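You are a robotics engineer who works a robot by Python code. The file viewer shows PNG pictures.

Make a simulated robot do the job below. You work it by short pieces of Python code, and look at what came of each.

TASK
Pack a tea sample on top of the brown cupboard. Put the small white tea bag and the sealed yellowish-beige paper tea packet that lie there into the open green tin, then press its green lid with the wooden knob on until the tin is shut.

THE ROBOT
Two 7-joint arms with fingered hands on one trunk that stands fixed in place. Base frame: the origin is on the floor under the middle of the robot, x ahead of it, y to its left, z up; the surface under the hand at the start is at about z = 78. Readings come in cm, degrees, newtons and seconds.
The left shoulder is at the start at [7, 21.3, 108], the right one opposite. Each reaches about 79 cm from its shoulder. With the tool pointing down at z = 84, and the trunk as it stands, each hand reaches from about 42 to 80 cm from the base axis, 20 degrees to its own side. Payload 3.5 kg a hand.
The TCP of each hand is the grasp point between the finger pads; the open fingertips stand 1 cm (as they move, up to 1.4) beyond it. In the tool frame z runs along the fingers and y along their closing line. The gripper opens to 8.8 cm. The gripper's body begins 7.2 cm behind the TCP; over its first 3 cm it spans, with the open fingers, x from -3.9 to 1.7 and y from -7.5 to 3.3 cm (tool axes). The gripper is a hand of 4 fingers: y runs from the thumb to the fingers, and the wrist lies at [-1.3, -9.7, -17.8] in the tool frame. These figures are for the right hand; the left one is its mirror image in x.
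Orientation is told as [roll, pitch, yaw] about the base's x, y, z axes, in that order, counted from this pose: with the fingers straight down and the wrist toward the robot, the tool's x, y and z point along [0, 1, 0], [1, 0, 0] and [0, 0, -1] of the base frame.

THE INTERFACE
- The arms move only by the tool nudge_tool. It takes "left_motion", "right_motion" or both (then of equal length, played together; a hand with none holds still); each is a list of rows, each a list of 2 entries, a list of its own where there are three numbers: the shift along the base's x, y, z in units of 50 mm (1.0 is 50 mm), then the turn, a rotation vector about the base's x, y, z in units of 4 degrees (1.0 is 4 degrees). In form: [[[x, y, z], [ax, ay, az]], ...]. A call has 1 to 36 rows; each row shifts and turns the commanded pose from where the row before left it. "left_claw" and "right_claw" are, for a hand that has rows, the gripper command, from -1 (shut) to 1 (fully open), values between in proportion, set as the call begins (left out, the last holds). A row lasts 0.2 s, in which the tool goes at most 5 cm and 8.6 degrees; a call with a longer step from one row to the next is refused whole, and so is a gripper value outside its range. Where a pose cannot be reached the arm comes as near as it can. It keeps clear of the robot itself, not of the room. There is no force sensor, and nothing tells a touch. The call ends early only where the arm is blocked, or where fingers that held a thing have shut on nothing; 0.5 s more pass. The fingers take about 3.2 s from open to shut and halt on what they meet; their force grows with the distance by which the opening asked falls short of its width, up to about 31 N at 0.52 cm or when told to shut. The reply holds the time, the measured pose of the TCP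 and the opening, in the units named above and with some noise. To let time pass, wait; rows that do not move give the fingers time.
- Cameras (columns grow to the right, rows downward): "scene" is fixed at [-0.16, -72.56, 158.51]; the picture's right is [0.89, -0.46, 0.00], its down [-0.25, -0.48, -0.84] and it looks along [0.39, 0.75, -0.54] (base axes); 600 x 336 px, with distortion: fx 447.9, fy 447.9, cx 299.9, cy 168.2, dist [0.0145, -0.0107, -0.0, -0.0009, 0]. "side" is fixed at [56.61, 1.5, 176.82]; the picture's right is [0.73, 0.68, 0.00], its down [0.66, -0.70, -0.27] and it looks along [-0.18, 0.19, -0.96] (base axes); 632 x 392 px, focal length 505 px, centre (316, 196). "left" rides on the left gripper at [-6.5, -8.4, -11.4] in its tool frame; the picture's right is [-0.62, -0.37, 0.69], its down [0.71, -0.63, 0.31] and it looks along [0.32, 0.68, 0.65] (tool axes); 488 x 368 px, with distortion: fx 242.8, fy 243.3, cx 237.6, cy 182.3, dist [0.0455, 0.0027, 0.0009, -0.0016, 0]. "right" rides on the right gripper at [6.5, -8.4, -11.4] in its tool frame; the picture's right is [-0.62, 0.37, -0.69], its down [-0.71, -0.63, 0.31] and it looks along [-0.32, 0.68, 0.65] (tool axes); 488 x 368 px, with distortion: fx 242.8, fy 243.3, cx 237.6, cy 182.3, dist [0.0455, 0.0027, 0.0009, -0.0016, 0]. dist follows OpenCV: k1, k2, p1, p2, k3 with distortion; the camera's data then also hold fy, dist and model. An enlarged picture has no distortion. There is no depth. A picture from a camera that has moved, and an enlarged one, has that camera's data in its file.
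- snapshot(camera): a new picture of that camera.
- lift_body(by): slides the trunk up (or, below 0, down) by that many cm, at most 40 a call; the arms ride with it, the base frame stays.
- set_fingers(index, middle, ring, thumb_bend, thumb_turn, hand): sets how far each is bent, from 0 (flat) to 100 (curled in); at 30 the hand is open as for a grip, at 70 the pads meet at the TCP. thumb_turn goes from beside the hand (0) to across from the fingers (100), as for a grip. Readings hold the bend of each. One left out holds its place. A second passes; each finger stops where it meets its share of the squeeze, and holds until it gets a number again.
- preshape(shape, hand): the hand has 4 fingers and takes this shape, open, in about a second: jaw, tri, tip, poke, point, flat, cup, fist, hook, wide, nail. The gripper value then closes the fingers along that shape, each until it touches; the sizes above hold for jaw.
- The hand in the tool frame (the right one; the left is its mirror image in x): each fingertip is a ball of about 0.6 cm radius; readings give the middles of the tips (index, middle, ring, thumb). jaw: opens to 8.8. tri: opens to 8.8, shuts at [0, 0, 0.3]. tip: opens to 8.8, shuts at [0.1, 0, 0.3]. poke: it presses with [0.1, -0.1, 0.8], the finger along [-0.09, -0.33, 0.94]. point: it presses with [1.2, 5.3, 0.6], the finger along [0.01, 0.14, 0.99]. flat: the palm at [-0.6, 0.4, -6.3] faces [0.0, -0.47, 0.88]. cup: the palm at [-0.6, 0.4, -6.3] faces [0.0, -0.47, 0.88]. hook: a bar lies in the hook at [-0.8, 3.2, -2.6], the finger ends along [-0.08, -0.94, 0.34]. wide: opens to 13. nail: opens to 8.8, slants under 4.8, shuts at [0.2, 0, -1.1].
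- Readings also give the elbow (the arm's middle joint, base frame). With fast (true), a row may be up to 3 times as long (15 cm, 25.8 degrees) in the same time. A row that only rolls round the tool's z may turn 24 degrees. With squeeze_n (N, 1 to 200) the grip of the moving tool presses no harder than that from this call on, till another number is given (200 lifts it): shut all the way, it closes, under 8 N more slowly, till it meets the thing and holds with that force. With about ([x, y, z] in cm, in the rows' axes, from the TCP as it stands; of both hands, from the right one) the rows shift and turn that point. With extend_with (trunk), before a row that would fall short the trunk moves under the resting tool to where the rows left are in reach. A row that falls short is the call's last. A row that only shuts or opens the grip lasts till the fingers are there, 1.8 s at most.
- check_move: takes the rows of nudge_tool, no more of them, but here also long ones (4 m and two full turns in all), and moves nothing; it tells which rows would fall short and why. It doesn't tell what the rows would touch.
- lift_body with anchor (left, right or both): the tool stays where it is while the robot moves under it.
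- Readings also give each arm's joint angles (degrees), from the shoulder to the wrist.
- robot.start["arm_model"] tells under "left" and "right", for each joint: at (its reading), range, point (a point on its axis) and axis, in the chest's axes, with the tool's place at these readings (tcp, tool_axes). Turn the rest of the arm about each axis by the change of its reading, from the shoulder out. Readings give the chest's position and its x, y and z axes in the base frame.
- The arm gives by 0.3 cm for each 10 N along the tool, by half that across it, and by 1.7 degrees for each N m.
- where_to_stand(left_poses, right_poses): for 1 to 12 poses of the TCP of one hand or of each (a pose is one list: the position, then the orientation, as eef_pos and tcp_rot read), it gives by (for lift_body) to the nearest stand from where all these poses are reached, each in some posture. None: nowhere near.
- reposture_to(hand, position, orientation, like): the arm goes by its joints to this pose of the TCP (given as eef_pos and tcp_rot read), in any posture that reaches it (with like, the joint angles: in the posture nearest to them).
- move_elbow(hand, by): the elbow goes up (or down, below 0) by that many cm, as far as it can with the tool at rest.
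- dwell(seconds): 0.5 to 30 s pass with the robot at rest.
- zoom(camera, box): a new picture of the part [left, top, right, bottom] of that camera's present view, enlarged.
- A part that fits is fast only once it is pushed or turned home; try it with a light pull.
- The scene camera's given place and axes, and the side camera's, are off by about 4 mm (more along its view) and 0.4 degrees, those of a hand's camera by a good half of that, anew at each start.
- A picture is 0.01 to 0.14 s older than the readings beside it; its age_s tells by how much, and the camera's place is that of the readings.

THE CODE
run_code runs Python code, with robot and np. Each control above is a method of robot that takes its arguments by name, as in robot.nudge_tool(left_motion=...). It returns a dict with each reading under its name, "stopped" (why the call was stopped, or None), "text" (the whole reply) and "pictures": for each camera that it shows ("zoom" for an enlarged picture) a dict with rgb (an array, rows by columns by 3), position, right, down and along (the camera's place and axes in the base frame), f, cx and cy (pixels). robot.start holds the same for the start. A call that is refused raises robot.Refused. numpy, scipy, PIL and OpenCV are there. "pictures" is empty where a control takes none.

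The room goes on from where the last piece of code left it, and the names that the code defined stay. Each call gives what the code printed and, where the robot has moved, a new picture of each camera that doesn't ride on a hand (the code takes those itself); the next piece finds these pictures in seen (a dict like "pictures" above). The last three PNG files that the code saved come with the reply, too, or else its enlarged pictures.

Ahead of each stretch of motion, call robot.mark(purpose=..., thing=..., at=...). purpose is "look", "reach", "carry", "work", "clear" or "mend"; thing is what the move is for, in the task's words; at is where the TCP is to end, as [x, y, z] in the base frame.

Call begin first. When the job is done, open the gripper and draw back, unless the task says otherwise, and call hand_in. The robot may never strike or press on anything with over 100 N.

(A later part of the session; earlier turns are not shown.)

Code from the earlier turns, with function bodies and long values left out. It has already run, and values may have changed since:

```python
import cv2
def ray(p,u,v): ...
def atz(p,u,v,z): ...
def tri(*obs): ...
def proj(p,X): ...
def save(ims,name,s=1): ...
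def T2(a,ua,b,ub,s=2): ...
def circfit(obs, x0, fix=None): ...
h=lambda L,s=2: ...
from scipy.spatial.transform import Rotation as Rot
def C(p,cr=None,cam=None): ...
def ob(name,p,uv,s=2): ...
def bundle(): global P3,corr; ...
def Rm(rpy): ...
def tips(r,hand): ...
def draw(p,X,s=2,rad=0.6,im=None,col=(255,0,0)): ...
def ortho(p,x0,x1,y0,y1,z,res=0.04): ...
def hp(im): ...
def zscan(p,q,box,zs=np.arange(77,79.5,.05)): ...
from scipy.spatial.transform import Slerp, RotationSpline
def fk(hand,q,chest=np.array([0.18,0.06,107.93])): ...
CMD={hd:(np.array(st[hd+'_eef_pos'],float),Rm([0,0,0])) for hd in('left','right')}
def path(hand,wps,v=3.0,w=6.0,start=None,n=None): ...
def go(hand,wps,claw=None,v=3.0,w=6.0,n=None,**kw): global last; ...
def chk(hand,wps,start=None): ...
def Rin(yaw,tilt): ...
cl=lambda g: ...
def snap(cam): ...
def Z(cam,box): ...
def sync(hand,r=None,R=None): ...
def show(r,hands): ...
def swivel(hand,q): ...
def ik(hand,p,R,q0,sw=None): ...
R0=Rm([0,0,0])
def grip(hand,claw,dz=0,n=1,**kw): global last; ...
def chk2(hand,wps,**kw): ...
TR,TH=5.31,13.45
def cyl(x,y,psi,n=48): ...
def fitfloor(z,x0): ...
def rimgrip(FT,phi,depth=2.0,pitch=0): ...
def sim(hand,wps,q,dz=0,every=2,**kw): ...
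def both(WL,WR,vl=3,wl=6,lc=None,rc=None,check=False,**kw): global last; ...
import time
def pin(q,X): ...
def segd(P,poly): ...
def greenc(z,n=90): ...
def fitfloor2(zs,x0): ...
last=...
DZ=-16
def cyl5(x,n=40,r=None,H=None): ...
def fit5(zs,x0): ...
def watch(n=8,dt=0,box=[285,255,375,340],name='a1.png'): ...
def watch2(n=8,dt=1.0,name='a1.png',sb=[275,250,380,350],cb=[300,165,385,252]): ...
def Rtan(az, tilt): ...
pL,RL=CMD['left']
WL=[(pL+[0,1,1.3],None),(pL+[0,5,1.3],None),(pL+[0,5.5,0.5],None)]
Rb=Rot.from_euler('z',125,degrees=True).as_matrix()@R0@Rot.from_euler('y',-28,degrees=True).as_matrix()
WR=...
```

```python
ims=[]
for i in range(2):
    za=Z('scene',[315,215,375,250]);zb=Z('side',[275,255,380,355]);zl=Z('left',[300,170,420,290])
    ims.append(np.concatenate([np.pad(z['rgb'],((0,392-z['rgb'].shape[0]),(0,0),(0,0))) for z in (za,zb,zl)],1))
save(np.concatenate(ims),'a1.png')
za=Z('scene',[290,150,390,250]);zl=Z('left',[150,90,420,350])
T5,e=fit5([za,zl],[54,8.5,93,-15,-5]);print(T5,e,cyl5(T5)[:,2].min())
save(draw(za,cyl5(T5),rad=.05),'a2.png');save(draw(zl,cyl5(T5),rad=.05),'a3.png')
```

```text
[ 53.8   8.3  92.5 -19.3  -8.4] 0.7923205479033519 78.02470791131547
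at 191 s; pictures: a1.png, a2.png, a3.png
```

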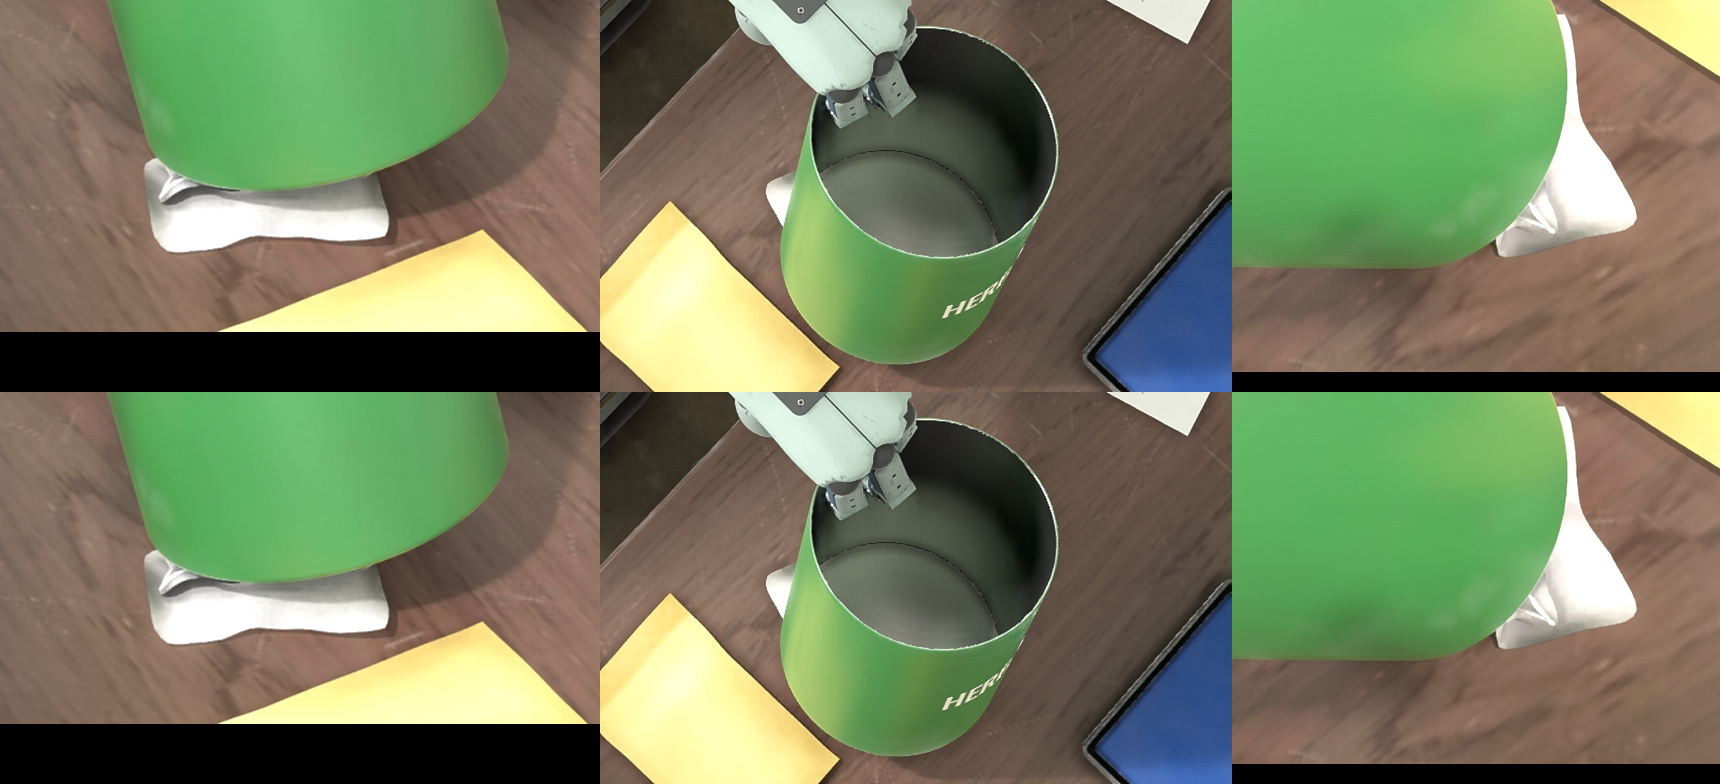

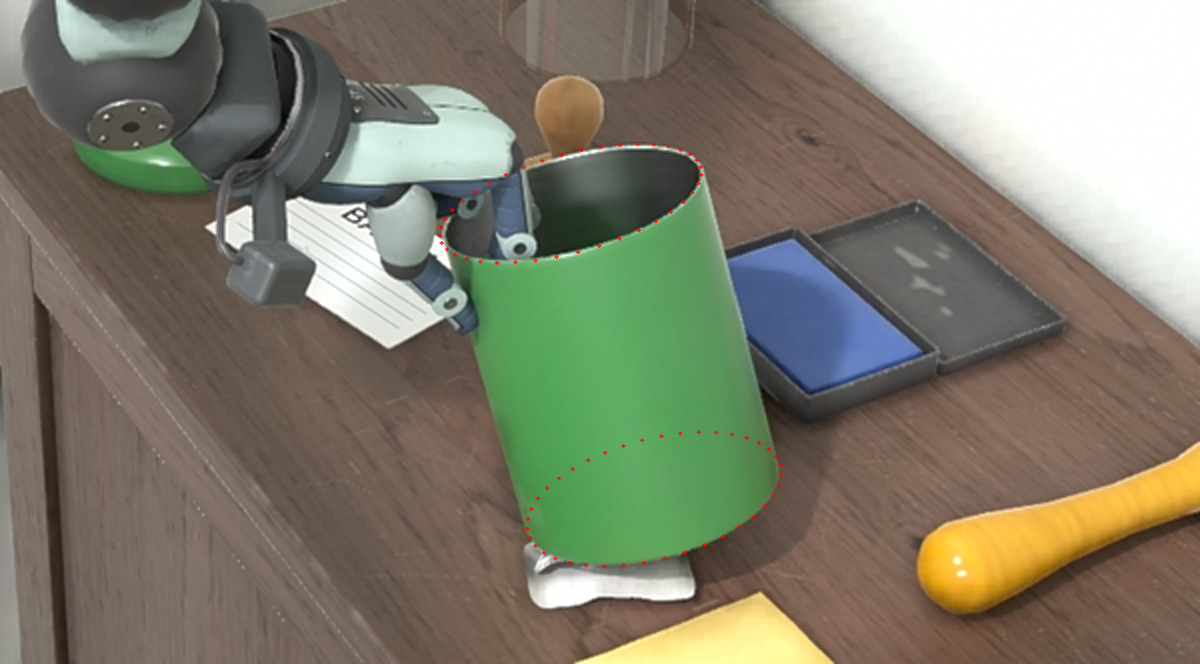

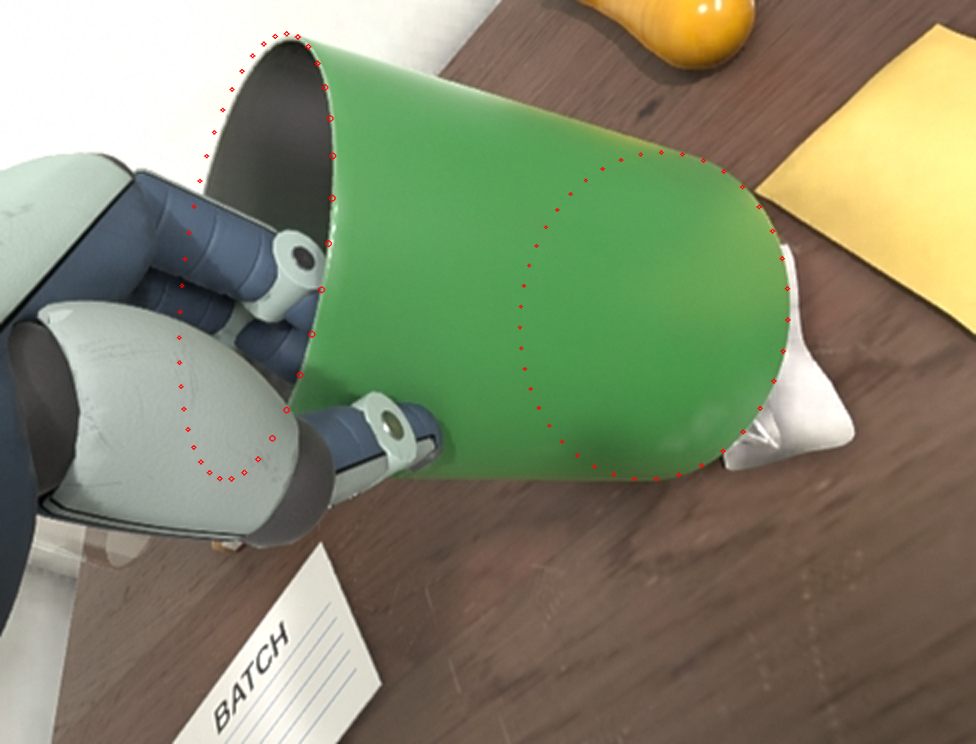

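```python
np.set_printoptions(precision=2)
for uv in [(537,607),(695,598),(525,547)]: print(atz(C(za),*h([uv])[0],78.4))
pL,RL=CMD['left']
RL2=Rot.from_rotvec(np.radians([15,4,0])).as_matrix()@RL
W=[(pL+[0,0.2,2.8],None),(pL+[0.6,3,3.6],Slerp([0,1],Rot.from_matrix([RL,RL2]))(.5).as_matrix()),(pL+[1.5,6.5,2.8],RL2)]
if chk2('left',W,v=1.2,w=3):
    robot.mark(purpose='mend',thing='open green tin',at=W[-1][0].tolist())
    go('left',W,v=1.2,w=3)
    za=Z('scene',[280,135,390,255]);zl=Z('left',[150,90,440,350]);zb=Z('side',[260,240,400,360])
    T5,e=fit5([za,zl],[56,14.5,94.5,0,0]);print(T5,e,cyl5(T5)[:,2].min())
    save(draw(za,cyl5(T5),rad=.05),'a1.png');save(draw(zl,cyl5(T5),rad=.05),'a2.png');save(draw(zb,cyl5(T5),rad=.05),'a3.png')
```

```text
[48.99  1.82 78.4 ]
[54.84 -0.67 78.4 ]
[50.44  5.14 78.4 ]
12 every row is in reach
left fingertips at the last pose, as now bent (base frame): [[51.3, 13.5, 91.7], [51.4, 14.9, 92.1], [49.7, 15.0, 97.8], [50.4, 14.2, 91.8]]
stopped None | time: 194.1 | left_eef_pos: [51.05, 14.18, 92.04] | left_tcp_rot: [13.8, -10.7, -3.3] | left_finger_gap: 0.0 | left_shape: tri | left_bend: [70.0, 70.0, 100.0, 70.0, 100.0] | left_fingertips: [[-0.93, 0.31, 0.36], [0.87, 0.55, 0.35], [2.11, -0.31, -5.6], [-0.05, -0.59, 0.15]] | left_joint angles: [117.7, -7.0, 23.2, 114.9, 44.0, 39.3, 18.2] | left_elbow: [33.81, 16.4, 135.27] | left joints allow a turn about the tool's z of: [220.0, -90.0] | chest position: [0.4, 0.04, 123.87]
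[56.07 13.94 94.03 -2.87  6.77] 0.7031400352201133 80.01440886732907
at 194 s; pictures: scene, side, a1.png, a2.png, a3.png
```

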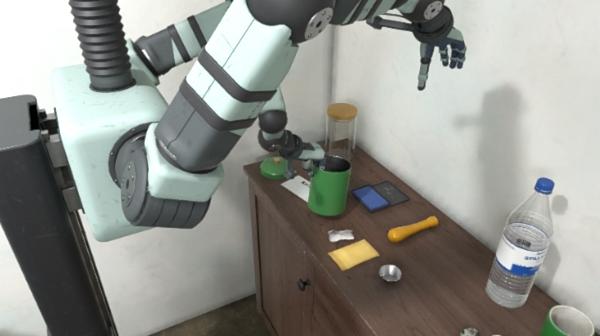

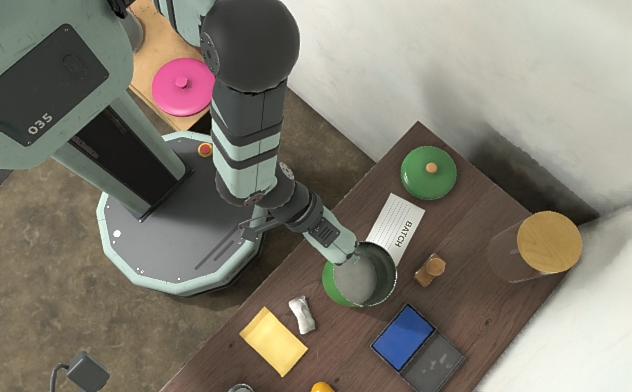

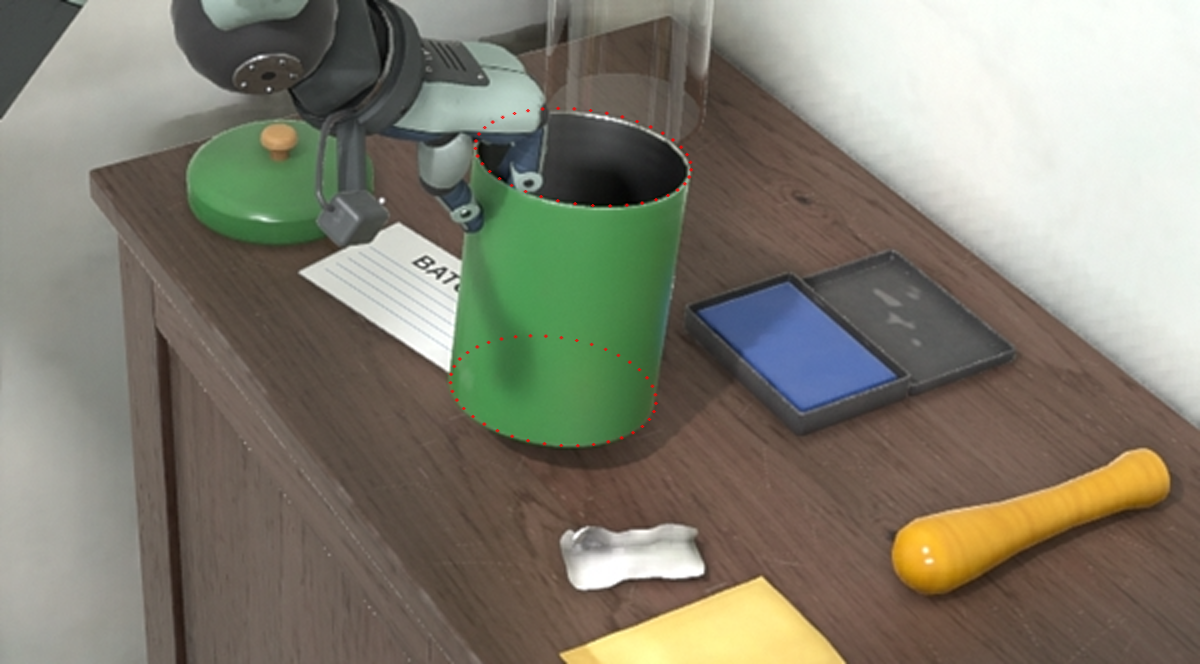

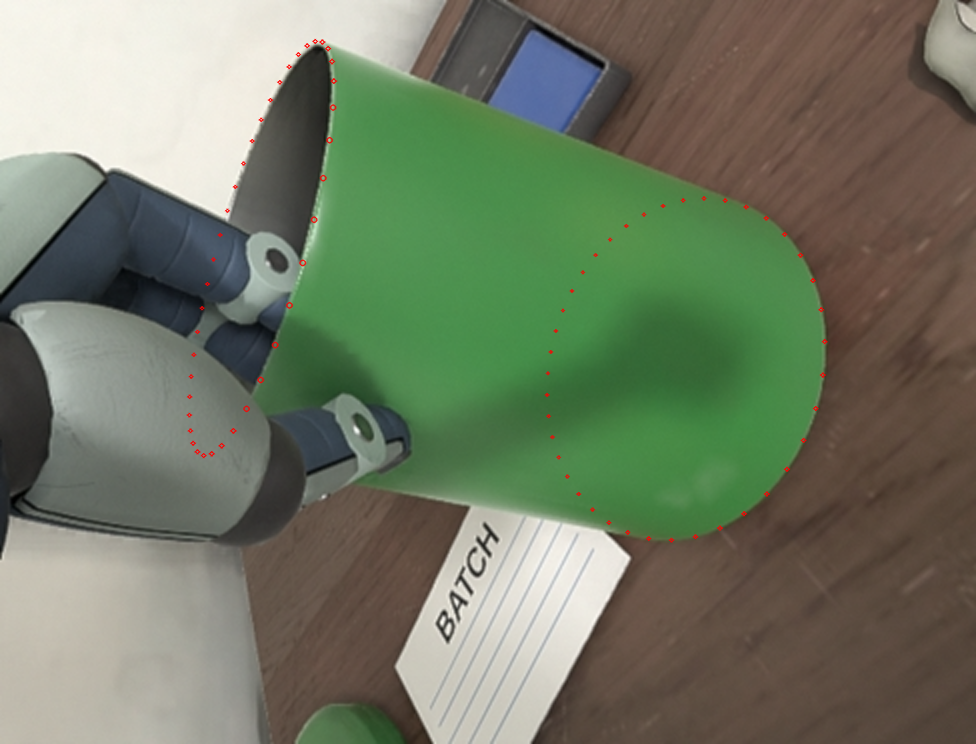

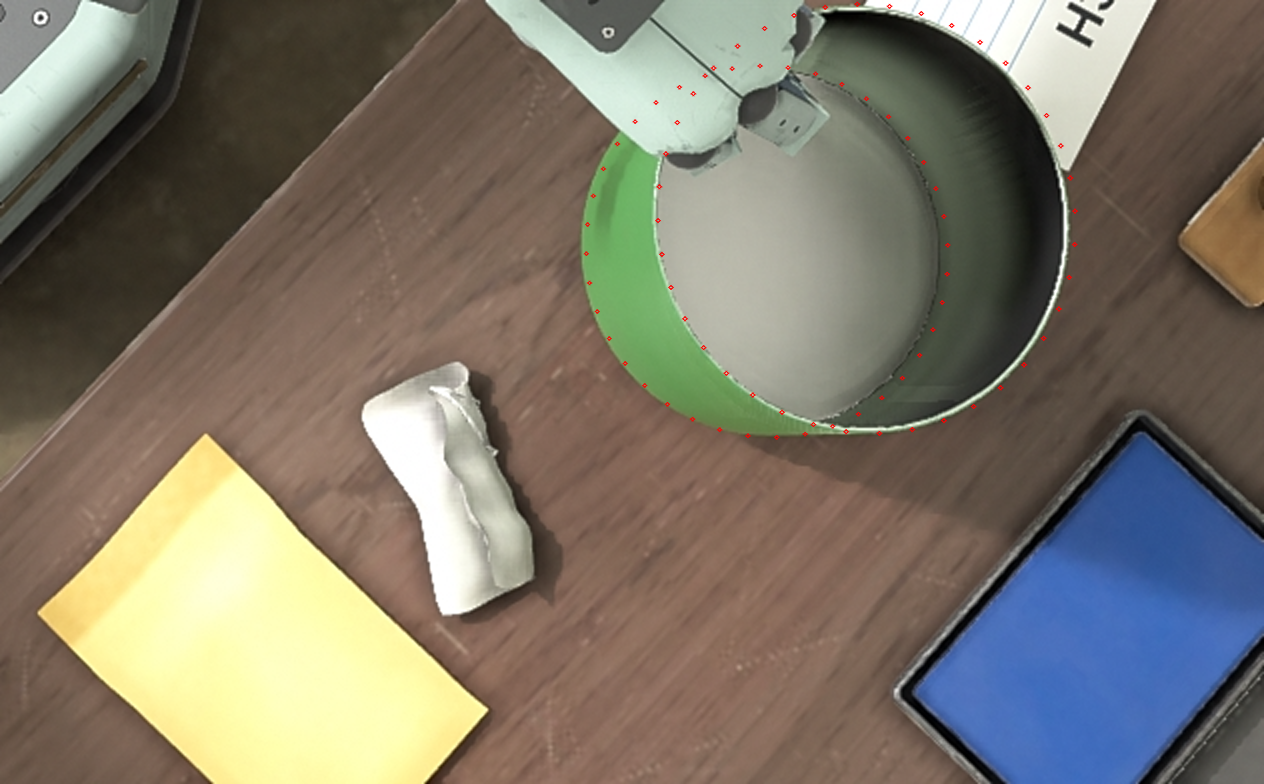

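```python
bc=np.array([atz(C(zb),*h([uv])[0],78.5) for uv in [(361,408),(464,361),(535,577),(443,616)]]);print(bc,bc.mean(0))
print([atz(C(zb),*h([uv])[0],78.5) for uv in [(417,510),(498,460),(390,462),(483,415)]])
print('packet',[atz(C(zb),*h([uv])[0],78.38) for uv in [(205,433),(38,613),(489,710)]])
# label azimuth from the earlier side picture
zz=Z('side',[275,255,380,355]);o,d=ray(C(zz),345,311);x=[53.8,8.3,92.5,-19.3,-8.4];Rt=Rot.from_rotvec(np.radians([x[3],x[4],0])).as_matrix()
o=Rt.T@(o-x[:3]);d=Rt.T@d;t=np.roots([d[:2]@d[:2],2*o[:2]@d[:2],o[:2]@o[:2]-TR**2]).real.min();X=o+t*d;print('H at',np.degrees(np.arctan2(X[1],X[0])),X[2],'(was 224)')
pL,RL=CMD['left'];Rlev=Rot.from_rotvec(np.radians([-T5[3],-T5[4],0])).as_matrix()
offT=Rlev@(T5[:3]-[0.1,0.05,0]-np.array(last['left_eef_pos']));RLlev=Rlev@RL;print(offT)
Rz=lambda a:Rot.from_euler('z',a,degrees=True).as_matrix()
def tinpose(c,yaw): return (np.array(c,float)-Rz(yaw)@offT,Rz(yaw)@RLlev)
np.set_printoptions(precision=1)
WL=[tinpose([55.5,15,94.5],-35),tinpose([54.5,15.5,94.5],-72),tinpose([54,15.5,94.3],-110)]
sim('left',WL+[tinpose([53.9,7,91.55],-110)],np.array(last['left_joint angles']),dz=DZ,every=5)
chk2('left',WL+[tinpose([53.9,7,91.55],-110)])
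save([Z('side',[280,290,325,340]),Z('scene',[322,222,362,248])],'a1.png',1.3)
```

```text
[[48.85  1.99 78.5 ]
 [50.11  5.03 78.5 ]
 [55.82  1.98 78.5 ]
 [54.63 -0.62 78.5 ]] [52.35  2.09 78.5 ]
[array([52.04,  1.01, 78.5 ]), array([52.78,  3.65, 78.5 ]), array([50.53,  1.46, 78.5 ]), array([51.59,  4.28, 78.5 ])]
packet [array([46.01, -1.63, 78.38]), array([46.06, -8.53, 78.38]), array([57.37, -1.6 , 78.38])]
H at -33.36124778106064 -6.569770024371252 (was 224)
[ 4.65 -0.41  2.54]
0 [51.1 14.4 92.2] [117.5  -6.4  22.3 114.   41.4  39.6  15.1] 0.0 elb [ 34.   16.9 135.1] wr [ 38.1  12.3 107.6]
5 [51.7 17.4 92. ] [116.7   0.3  -7.4 116.4 -31.3  50.3 -49.7] 0.0 elb [ 34.6  21.8 134.6] wr [ 37.7  21.5 106.1]
10 [52.7 19.5 92. ] [109.8  12.2 -18.3  99.4 -62.6  18.8 -83. ] 0.0 elb [ 34.8  28.4 131.1] wr [ 42.1  30.  105.7]
15 [54.5 20.  91.9] [ 98.3  17.6 -17.5  64.7 -75.5 -12.2 -79. ] 0.0 elb [ 34.9  31.  125.3] wr [ 50.3  34.4 105.7]
20 [56.  18.8 91.5] [ 80.   28.1  38.9  36.  -46.3 -73.3 -99.4] 0.0 elb [ 33.   33.6 117. ] wr [ 58.1  33.6 105.2]
24 [55.9 11.2 89. ] [ 80.6  20.2  32.7  40.  -45.4 -61.1 -98.6] 0.0 elb [ 34.4  30.  116.9] wr [ 58.   26.  102.7]
25 every row is in reach
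left fingertips at the last pose, as now bent (base frame): [[54.9, 11.1, 88.5], [56.4, 10.4, 89.0], [57.0, 12.9, 94.5], [56.1, 11.7, 88.6]]
at 194 s; pictures: scene, side, a1.png
```

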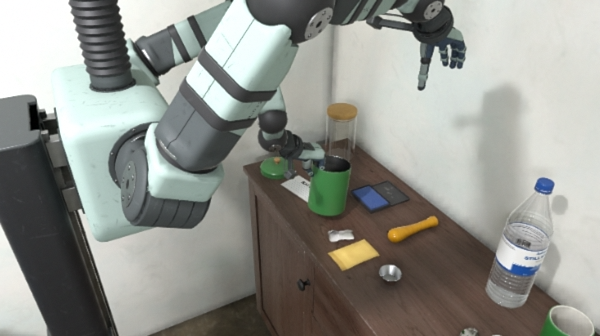

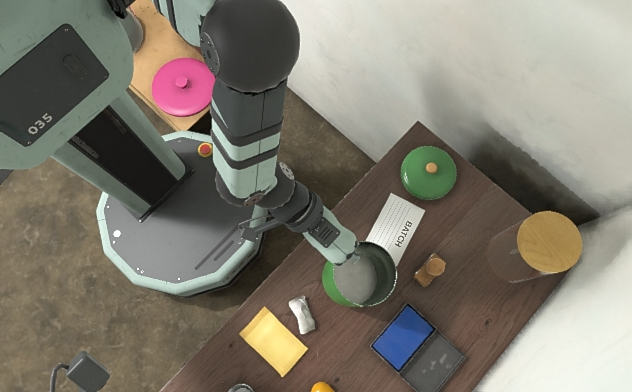

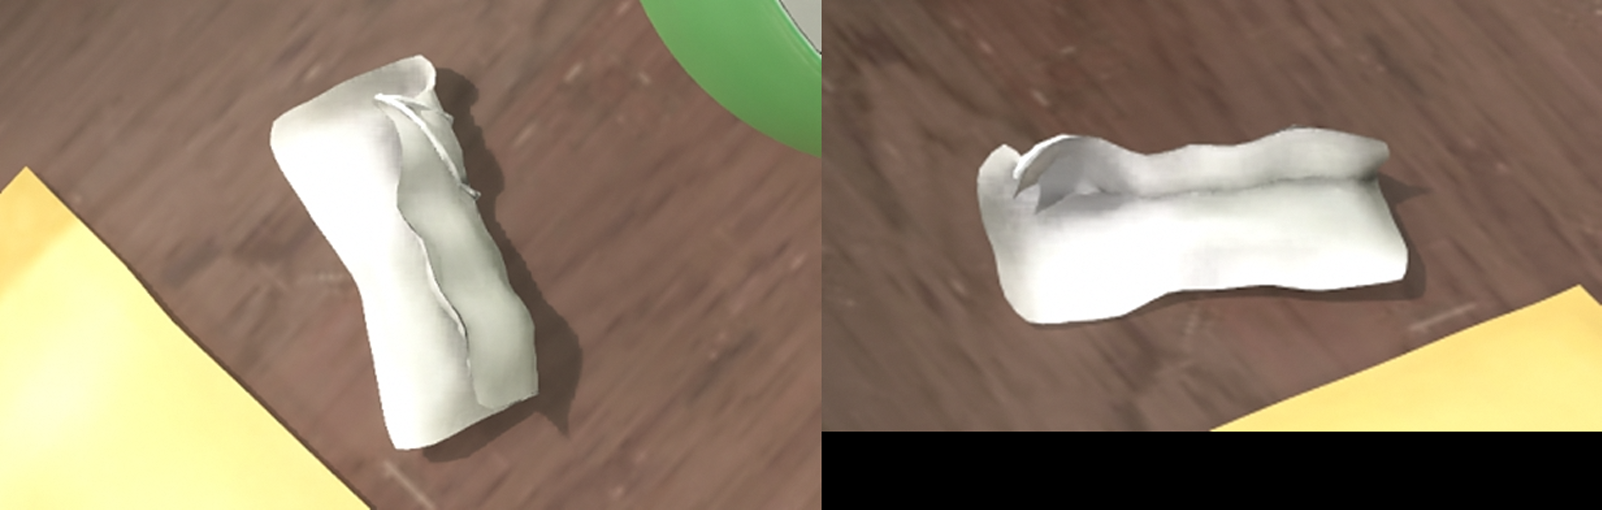

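```python
np.set_printoptions(precision=2)
WL=[tinpose([55.5,15,94.5],-33),tinpose([54.5,15.7,94.5],-66),tinpose([54,15.8,94.3],-100)]
Rb=Rm([0,0,66])
WR=[([54.5,-6,101],Rm([0,0,55])),([52.2,1.5,87],Rb),([52.1,2.35,83.5],None)]
if both(WL,WR,vl=2.8,wl=5,check=True):
    robot.mark(purpose='mend',thing='small white tea bag',at=[52.1,2.35,79.1])
    last=robot.preshape(shape='tri',hand='right')
    both(WL,WR,vl=2.8,wl=5,rc=cl(4.2))
    zr=Z('right',[50,130,310,360]);save(draw(zr,bc,rad=.1,im=draw(zr,tips(last,'right'))),'a1.png')
    za=Z('scene',[280,135,390,255]);save(draw(za,tips(last,'right')),'a2.png')
```

```text
24 every row is in reach
left fingertips at the last pose, as now bent (base frame): [[54.3, 20.0, 91.3], [55.9, 19.6, 91.7], [56.0, 22.2, 97.2], [55.4, 20.8, 91.3]]
right fingertips at the last pose, as now bent (base frame): [[53.6, 6.9, 83.4], [54.9, 6.4, 83.3], [56.2, 5.8, 83.6], [50.0, -2.4, 83.5]]
stopped None | time: 201.0 | left_eef_pos: [55.13, 20.3, 91.71] | left_tcp_rot: [17.2, -17.2, -103.7] | left_finger_gap: 0.0 | left_shape: tri | left_bend: [71.0, 70.0, 100.0, 70.0, 100.0] | left_fingertips: [[-0.83, 0.22, 0.39], [0.76, 0.47, 0.36], [2.11, -0.31, -5.6], [-0.05, -0.59, 0.15]] | left_joint angles: [89.8, 27.4, 8.2, 47.5, -69.6, -44.2, -82.0] | left_elbow: [33.45, 34.58, 120.82] | right_eef_pos: [52.12, 2.18, 83.64] | right_tcp_rot: [0.2, -0.2, 66.1] | right_finger_gap: 4.23 | right_shape: tri | right_bend: [51.0, 51.0, 95.0, 51.0, 100.0] | right_fingertips: [[0.69, 2.68, 0.33], [-0.77, 2.68, 0.26], [-2.01, -0.63, -4.58], [-0.04, -2.74, 0.22]] | right_joint angles: [96.6, 1.7, 27.6, 77.7, -6.7, -4.4, -66.8] | right_elbow: [36.76, -20.72, 124.76] | left joints allow a turn about the tool's z of: [100.0, -350.0] | right joints allow a turn about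 the tool's z of: [110.0, -60.0] | chest position: [0.5, 0.19, 123.91]
at 201 s; pictures: scene, side, a1.png, a2.png
```

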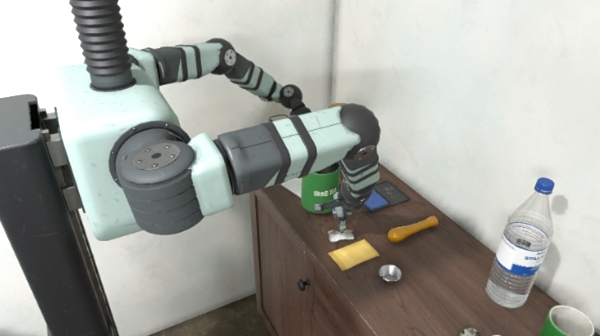

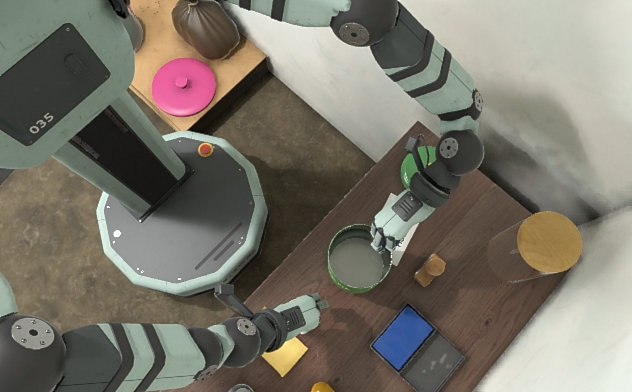

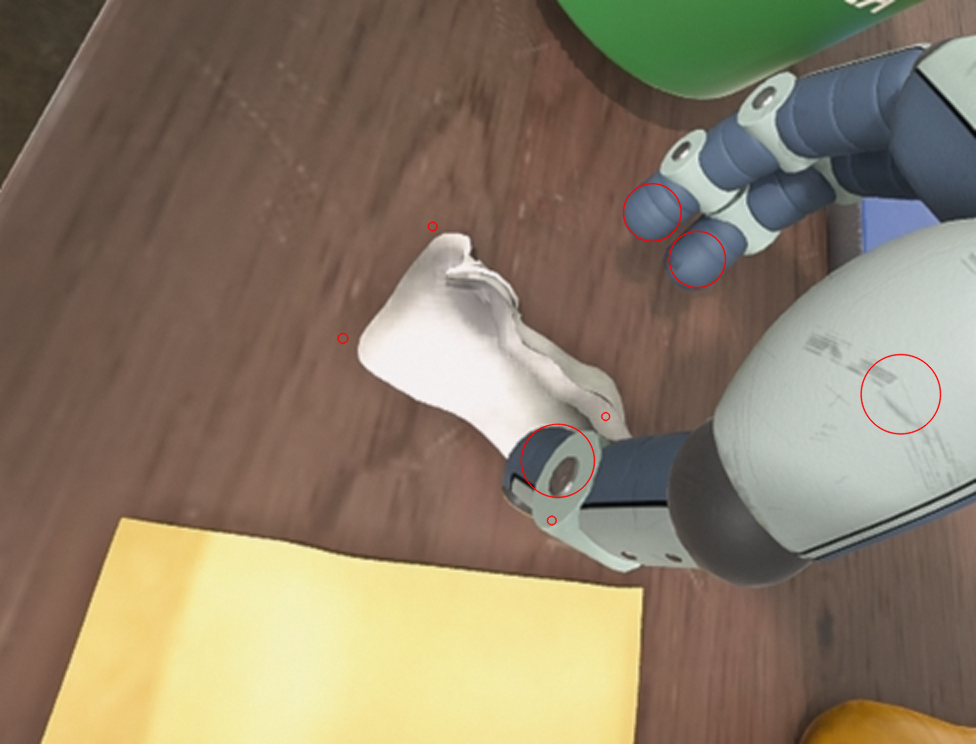

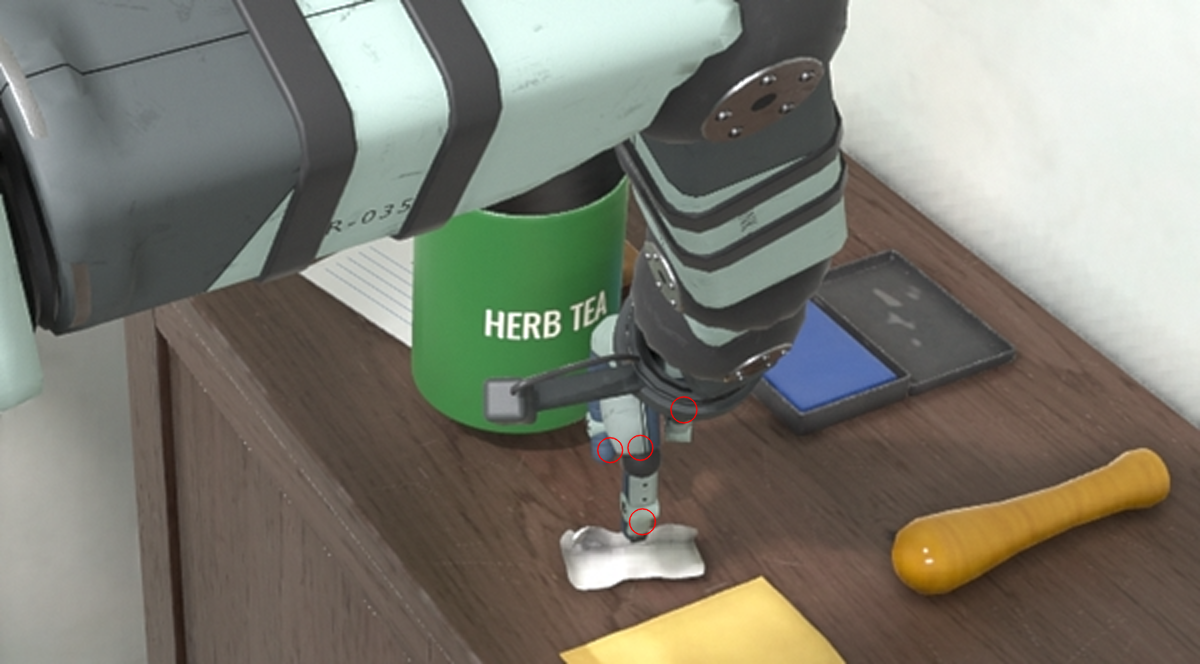

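```python
print(atz(C(zr),*h([(122,518)])[0],78.38),atz(C(zr),*h([(643,588)])[0],78.38))
ob('p1',zr,(122,518));ob('p4',zr,(643,588));bundle()
go('right',[([52.25,2.4,79.08],None)],v=1.2)
grip('right',cl(1.0),n=7,squeeze_n=3)
zr=Z('right',[110,150,310,340]);save(draw(zr,tips(last,'right')),'a1.png')
za=Z('scene',[315,210,375,250]);save(draw(za,tips(last,'right')),'a2.png')
```

```text
[46.26 -1.76 78.38] [57.72 -1.72 78.38]
{'scene': array([ 0.3 ,  0.13, -0.03, -0.12,  0.36,  0.02]), 'side': array([ 0.02,  0.2 ,  0.08, -0.15,  0.02, -0.03]), 'left': array([ 0.05, -0.14,  0.36, -0.03,  0.14,  0.15]), 'right': array([-0.07, -0.13,  0.5 ,  0.01,  0.15,  0.01])} 12.366082561491428
c1 [56.02 22.01 78.34] [0.09 0.1  0.14]
c2 [47.33 34.02 78.34] [0.09 0.11 0.14]
c3 [54.89 34.68 78.34] [0.1  0.11 0.14]
c4 [53.04 22.53 78.34] [0.09 0.1  0.14]
c5 [49.71 22.25 78.34] [0.08 0.09 0.14]
c6 [48.73 33.37 78.34] [0.09 0.11 0.14]
c7 [52.06 33.66 78.34] [0.09 0.11 0.14]
b1 [46.48 21.15 78.51] [0.08 0.09 0.14]
b2 [46.49 14.67 78.55] [0.08 0.09 0.14]
b3 [51.51 14.71 78.47] [0.08 0.09 0.14]
b4 [51.52 21.22 78.45] [0.09 0.1  0.2 ]
p1 [46.21 -1.57 78.39] [0.08 0.08 0.15]
p2 [46.21 -8.48 78.37] [0.08 0.08 0.15]
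p3 [57.51 -8.44 78.37] [0.09 0.08 0.15]
p4 [57.51 -1.55 78.4 ] [0.08 0.08 0.14]
knob [51.86 39.99 82.03] [0.1  0.11 0.14]
stopped None | time: 202.6 | right_eef_pos: [52.19, 2.27, 79.12] | right_tcp_rot: [-0.2, -0.1, 66.2] | right_finger_gap: 4.23 | right_shape: tri | right_bend: [51.0, 51.0, 95.0, 51.0, 100.0] | right_fingertips: [[0.69, 2.68, 0.33], [-0.77, 2.68, 0.26], [-2.01, -0.63, -4.58], [-0.04, -2.74, 0.22]] | right_joint angles: [88.8, -0.4, 26.1, 69.2, -8.3, -5.0, -68.2] | right_elbow: [36.41, -19.72, 120.58] | right joints allow a turn about the tool's z of: [100.0, -50.0] | chest position: [0.51, 0.23, 123.91]
stopped None | time: 204.9 | right_eef_pos: [52.18, 2.28, 79.13] | right_tcp_rot: [-0.2, -0.1, 66.2] | right_finger_gap: 1.4 | right_shape: tri | right_bend: [65.0, 67.0, 98.0, 63.0, 100.0] | right_fingertips: [[0.72, 1.21, 0.24], [-0.81, 1.12, 0.12], [-2.09, -0.48, -5.15], [0.08, -1.1, 0.15]] | right_joint angles: [88.8, -0.4, 26.2, 69.2, -8.3, -5.0, -68.2] | right_elbow: [36.41, -19.72, 120.58] | right joints allow a turn about the tool's z of: [100.0, -50.0] | chest position: [0.51, 0.23, 123.91]
at 205 s; pictures: scene, side, a1.png, a2.png
```

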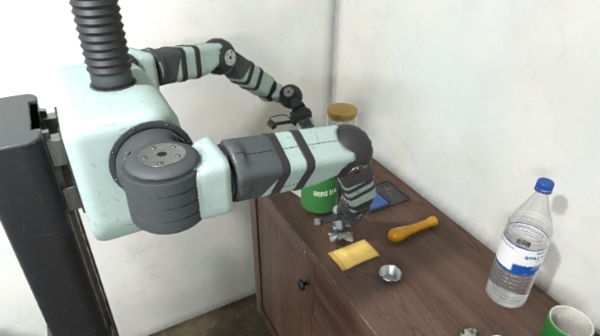

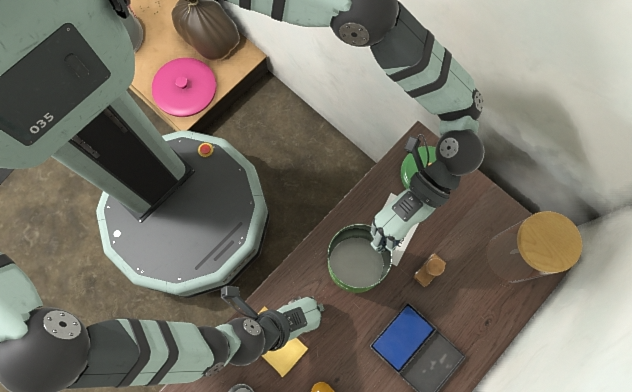

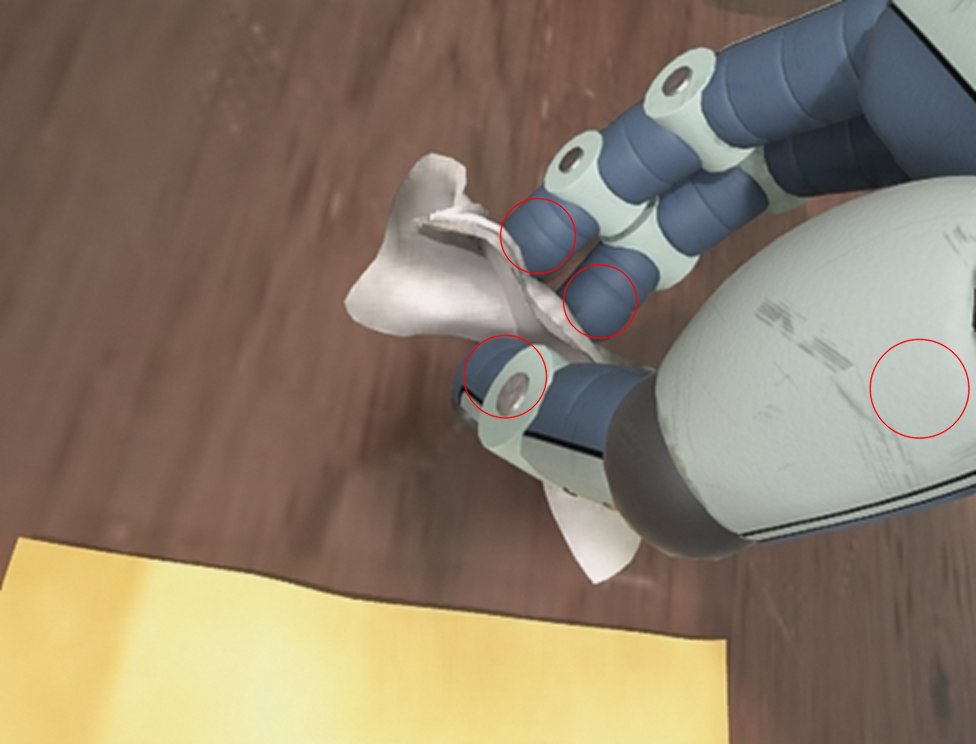

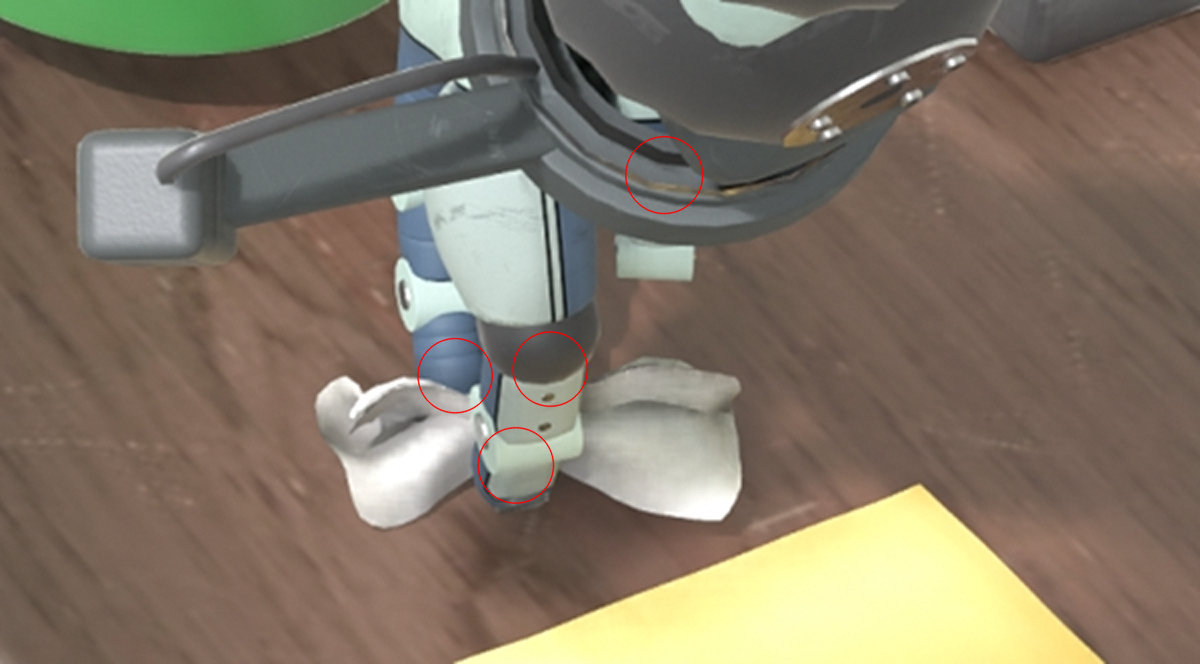

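```python
robot.mark(purpose='mend',thing='small white tea bag',at=[53,-2,96])
go('right',[([52.25,2.2,83],None),([53,-2,96],None)],v=2.2)
zr=Z('right',[50,130,310,360]);save(zr,'a1.png',2)
zl=Z('left',[150,90,440,350]);zb=Z('side',[300,200,420,320]);za=Z('scene',[280,135,390,255])
T5,e=fit5([zl],[54,15.8,94.3,0,0]);print(T5,e)
save(draw(zl,cyl5(T5),rad=.05),'a2.png');save(draw(zb,cyl5(T5),rad=.05),'a3.png')
```

```text
stopped None | time: 207.8 | right_eef_pos: [53.05, -2.33, 96.02] | right_tcp_rot: [-0.1, 0.0, 66.1] | right_finger_gap: 1.21 | right_shape: tri | right_bend: [66.0, 66.0, 95.0, 65.0, 100.0] | right_fingertips: [[0.69, 1.1, 0.29], [-0.76, 1.08, 0.33], [-2.02, -0.63, -4.73], [0.04, -1.09, 0.25]] | right_joint angles: [117.4, 10.6, 27.8, 92.7, -4.2, -11.5, -64.7] | right_elbow: [34.23, -25.3, 135.04] | right joints allow a turn about the tool's z of: [120.0, -100.0] | chest position: [0.57, 0.11, 124.05]
[53.68 15.11 93.94  2.62 -0.16] 0.3960013322771265
at 208 s; pictures: scene, side, a1.png, a2.png, a3.png
```

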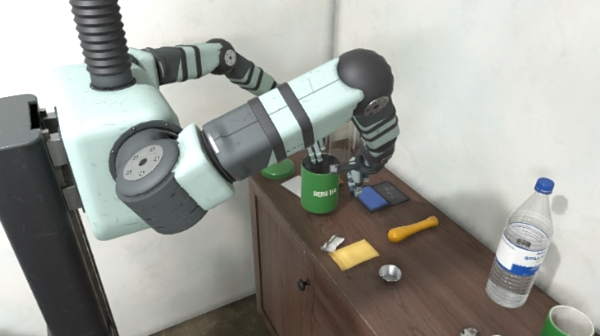

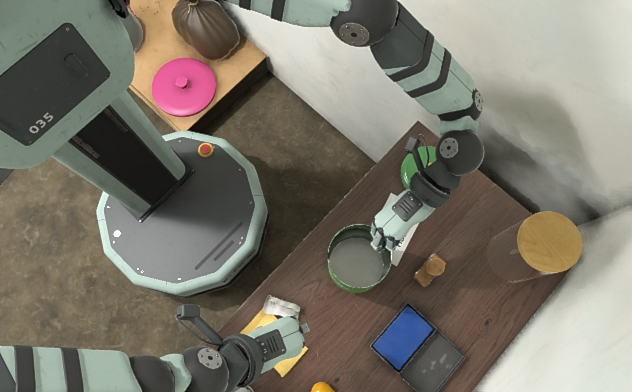

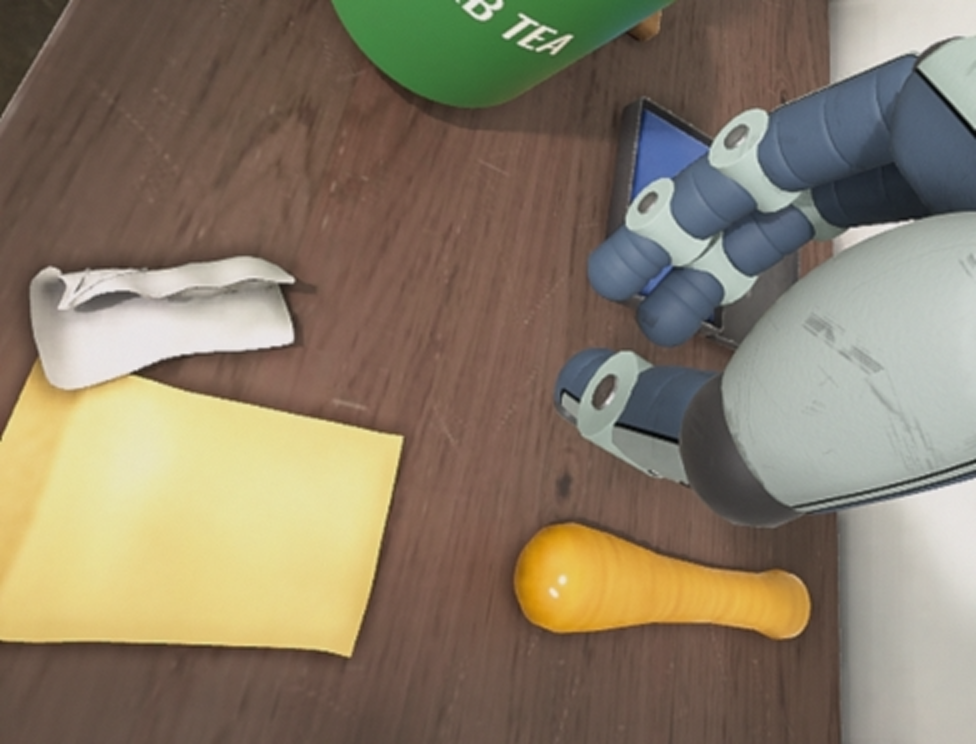

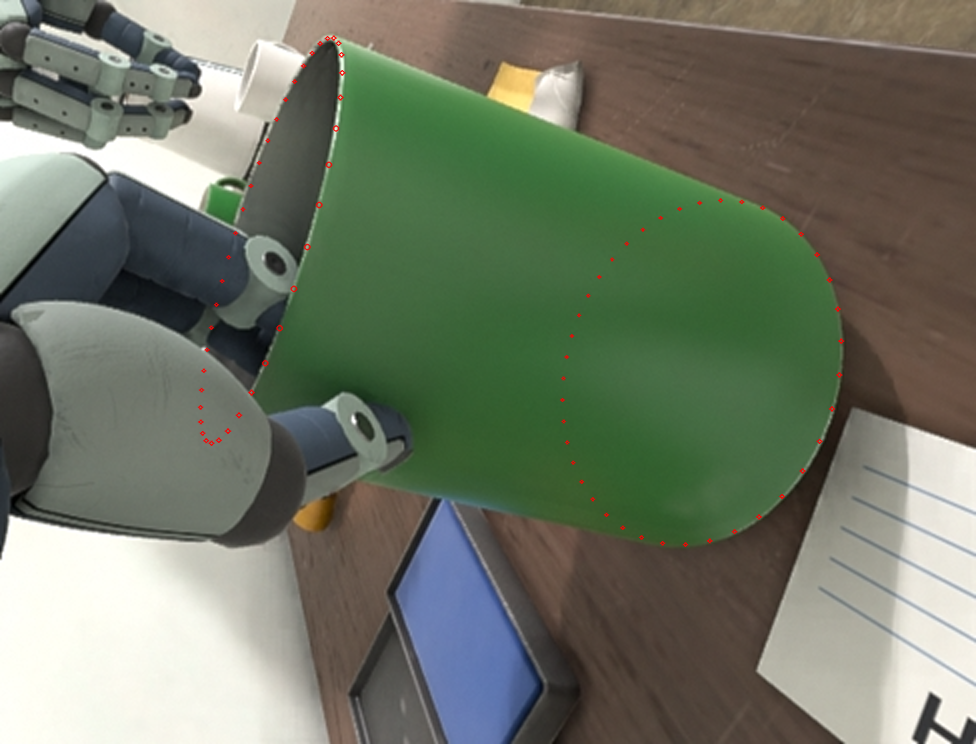

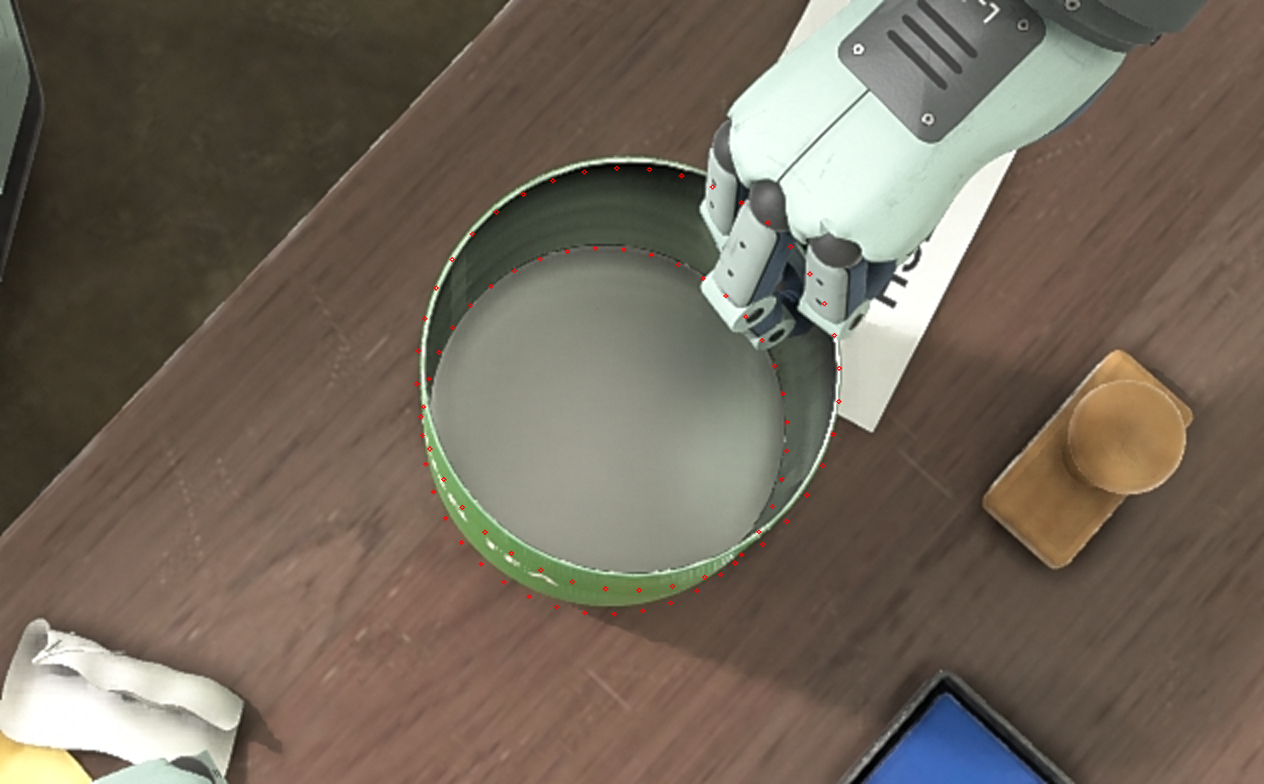

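```python
zb=Z('side',[250,280,320,335]);za=Z('scene',[315,226,365,262])
def grid(im,x0,x1,y0,y1,res):
    im=im.copy()
    for x in range(int(np.ceil(x0)),int(x1)+1):
        v=int((x1-x)/res);cv2.putText(im,str(x),(0,v+4),0,.4,(0,255,255));
        for y in range(int(np.ceil(y0)),int(y1)+1): cv2.circle(im,(int((y1-y)/res),v),1,(255,0,0),-1)
    for y in range(int(np.ceil(y0)),int(y1)+1): cv2.putText(im,str(y),(int((y1-y)/res)-6,12),0,.4,(0,255,255))
    return im
B=(44,56,-5,6)
save([grid(ortho(p,*B,78.55,.022),*B,.022) for p in (zb,za,zr)],'a1.png')
```

```text
at 208 s; pictures: a1.png
```

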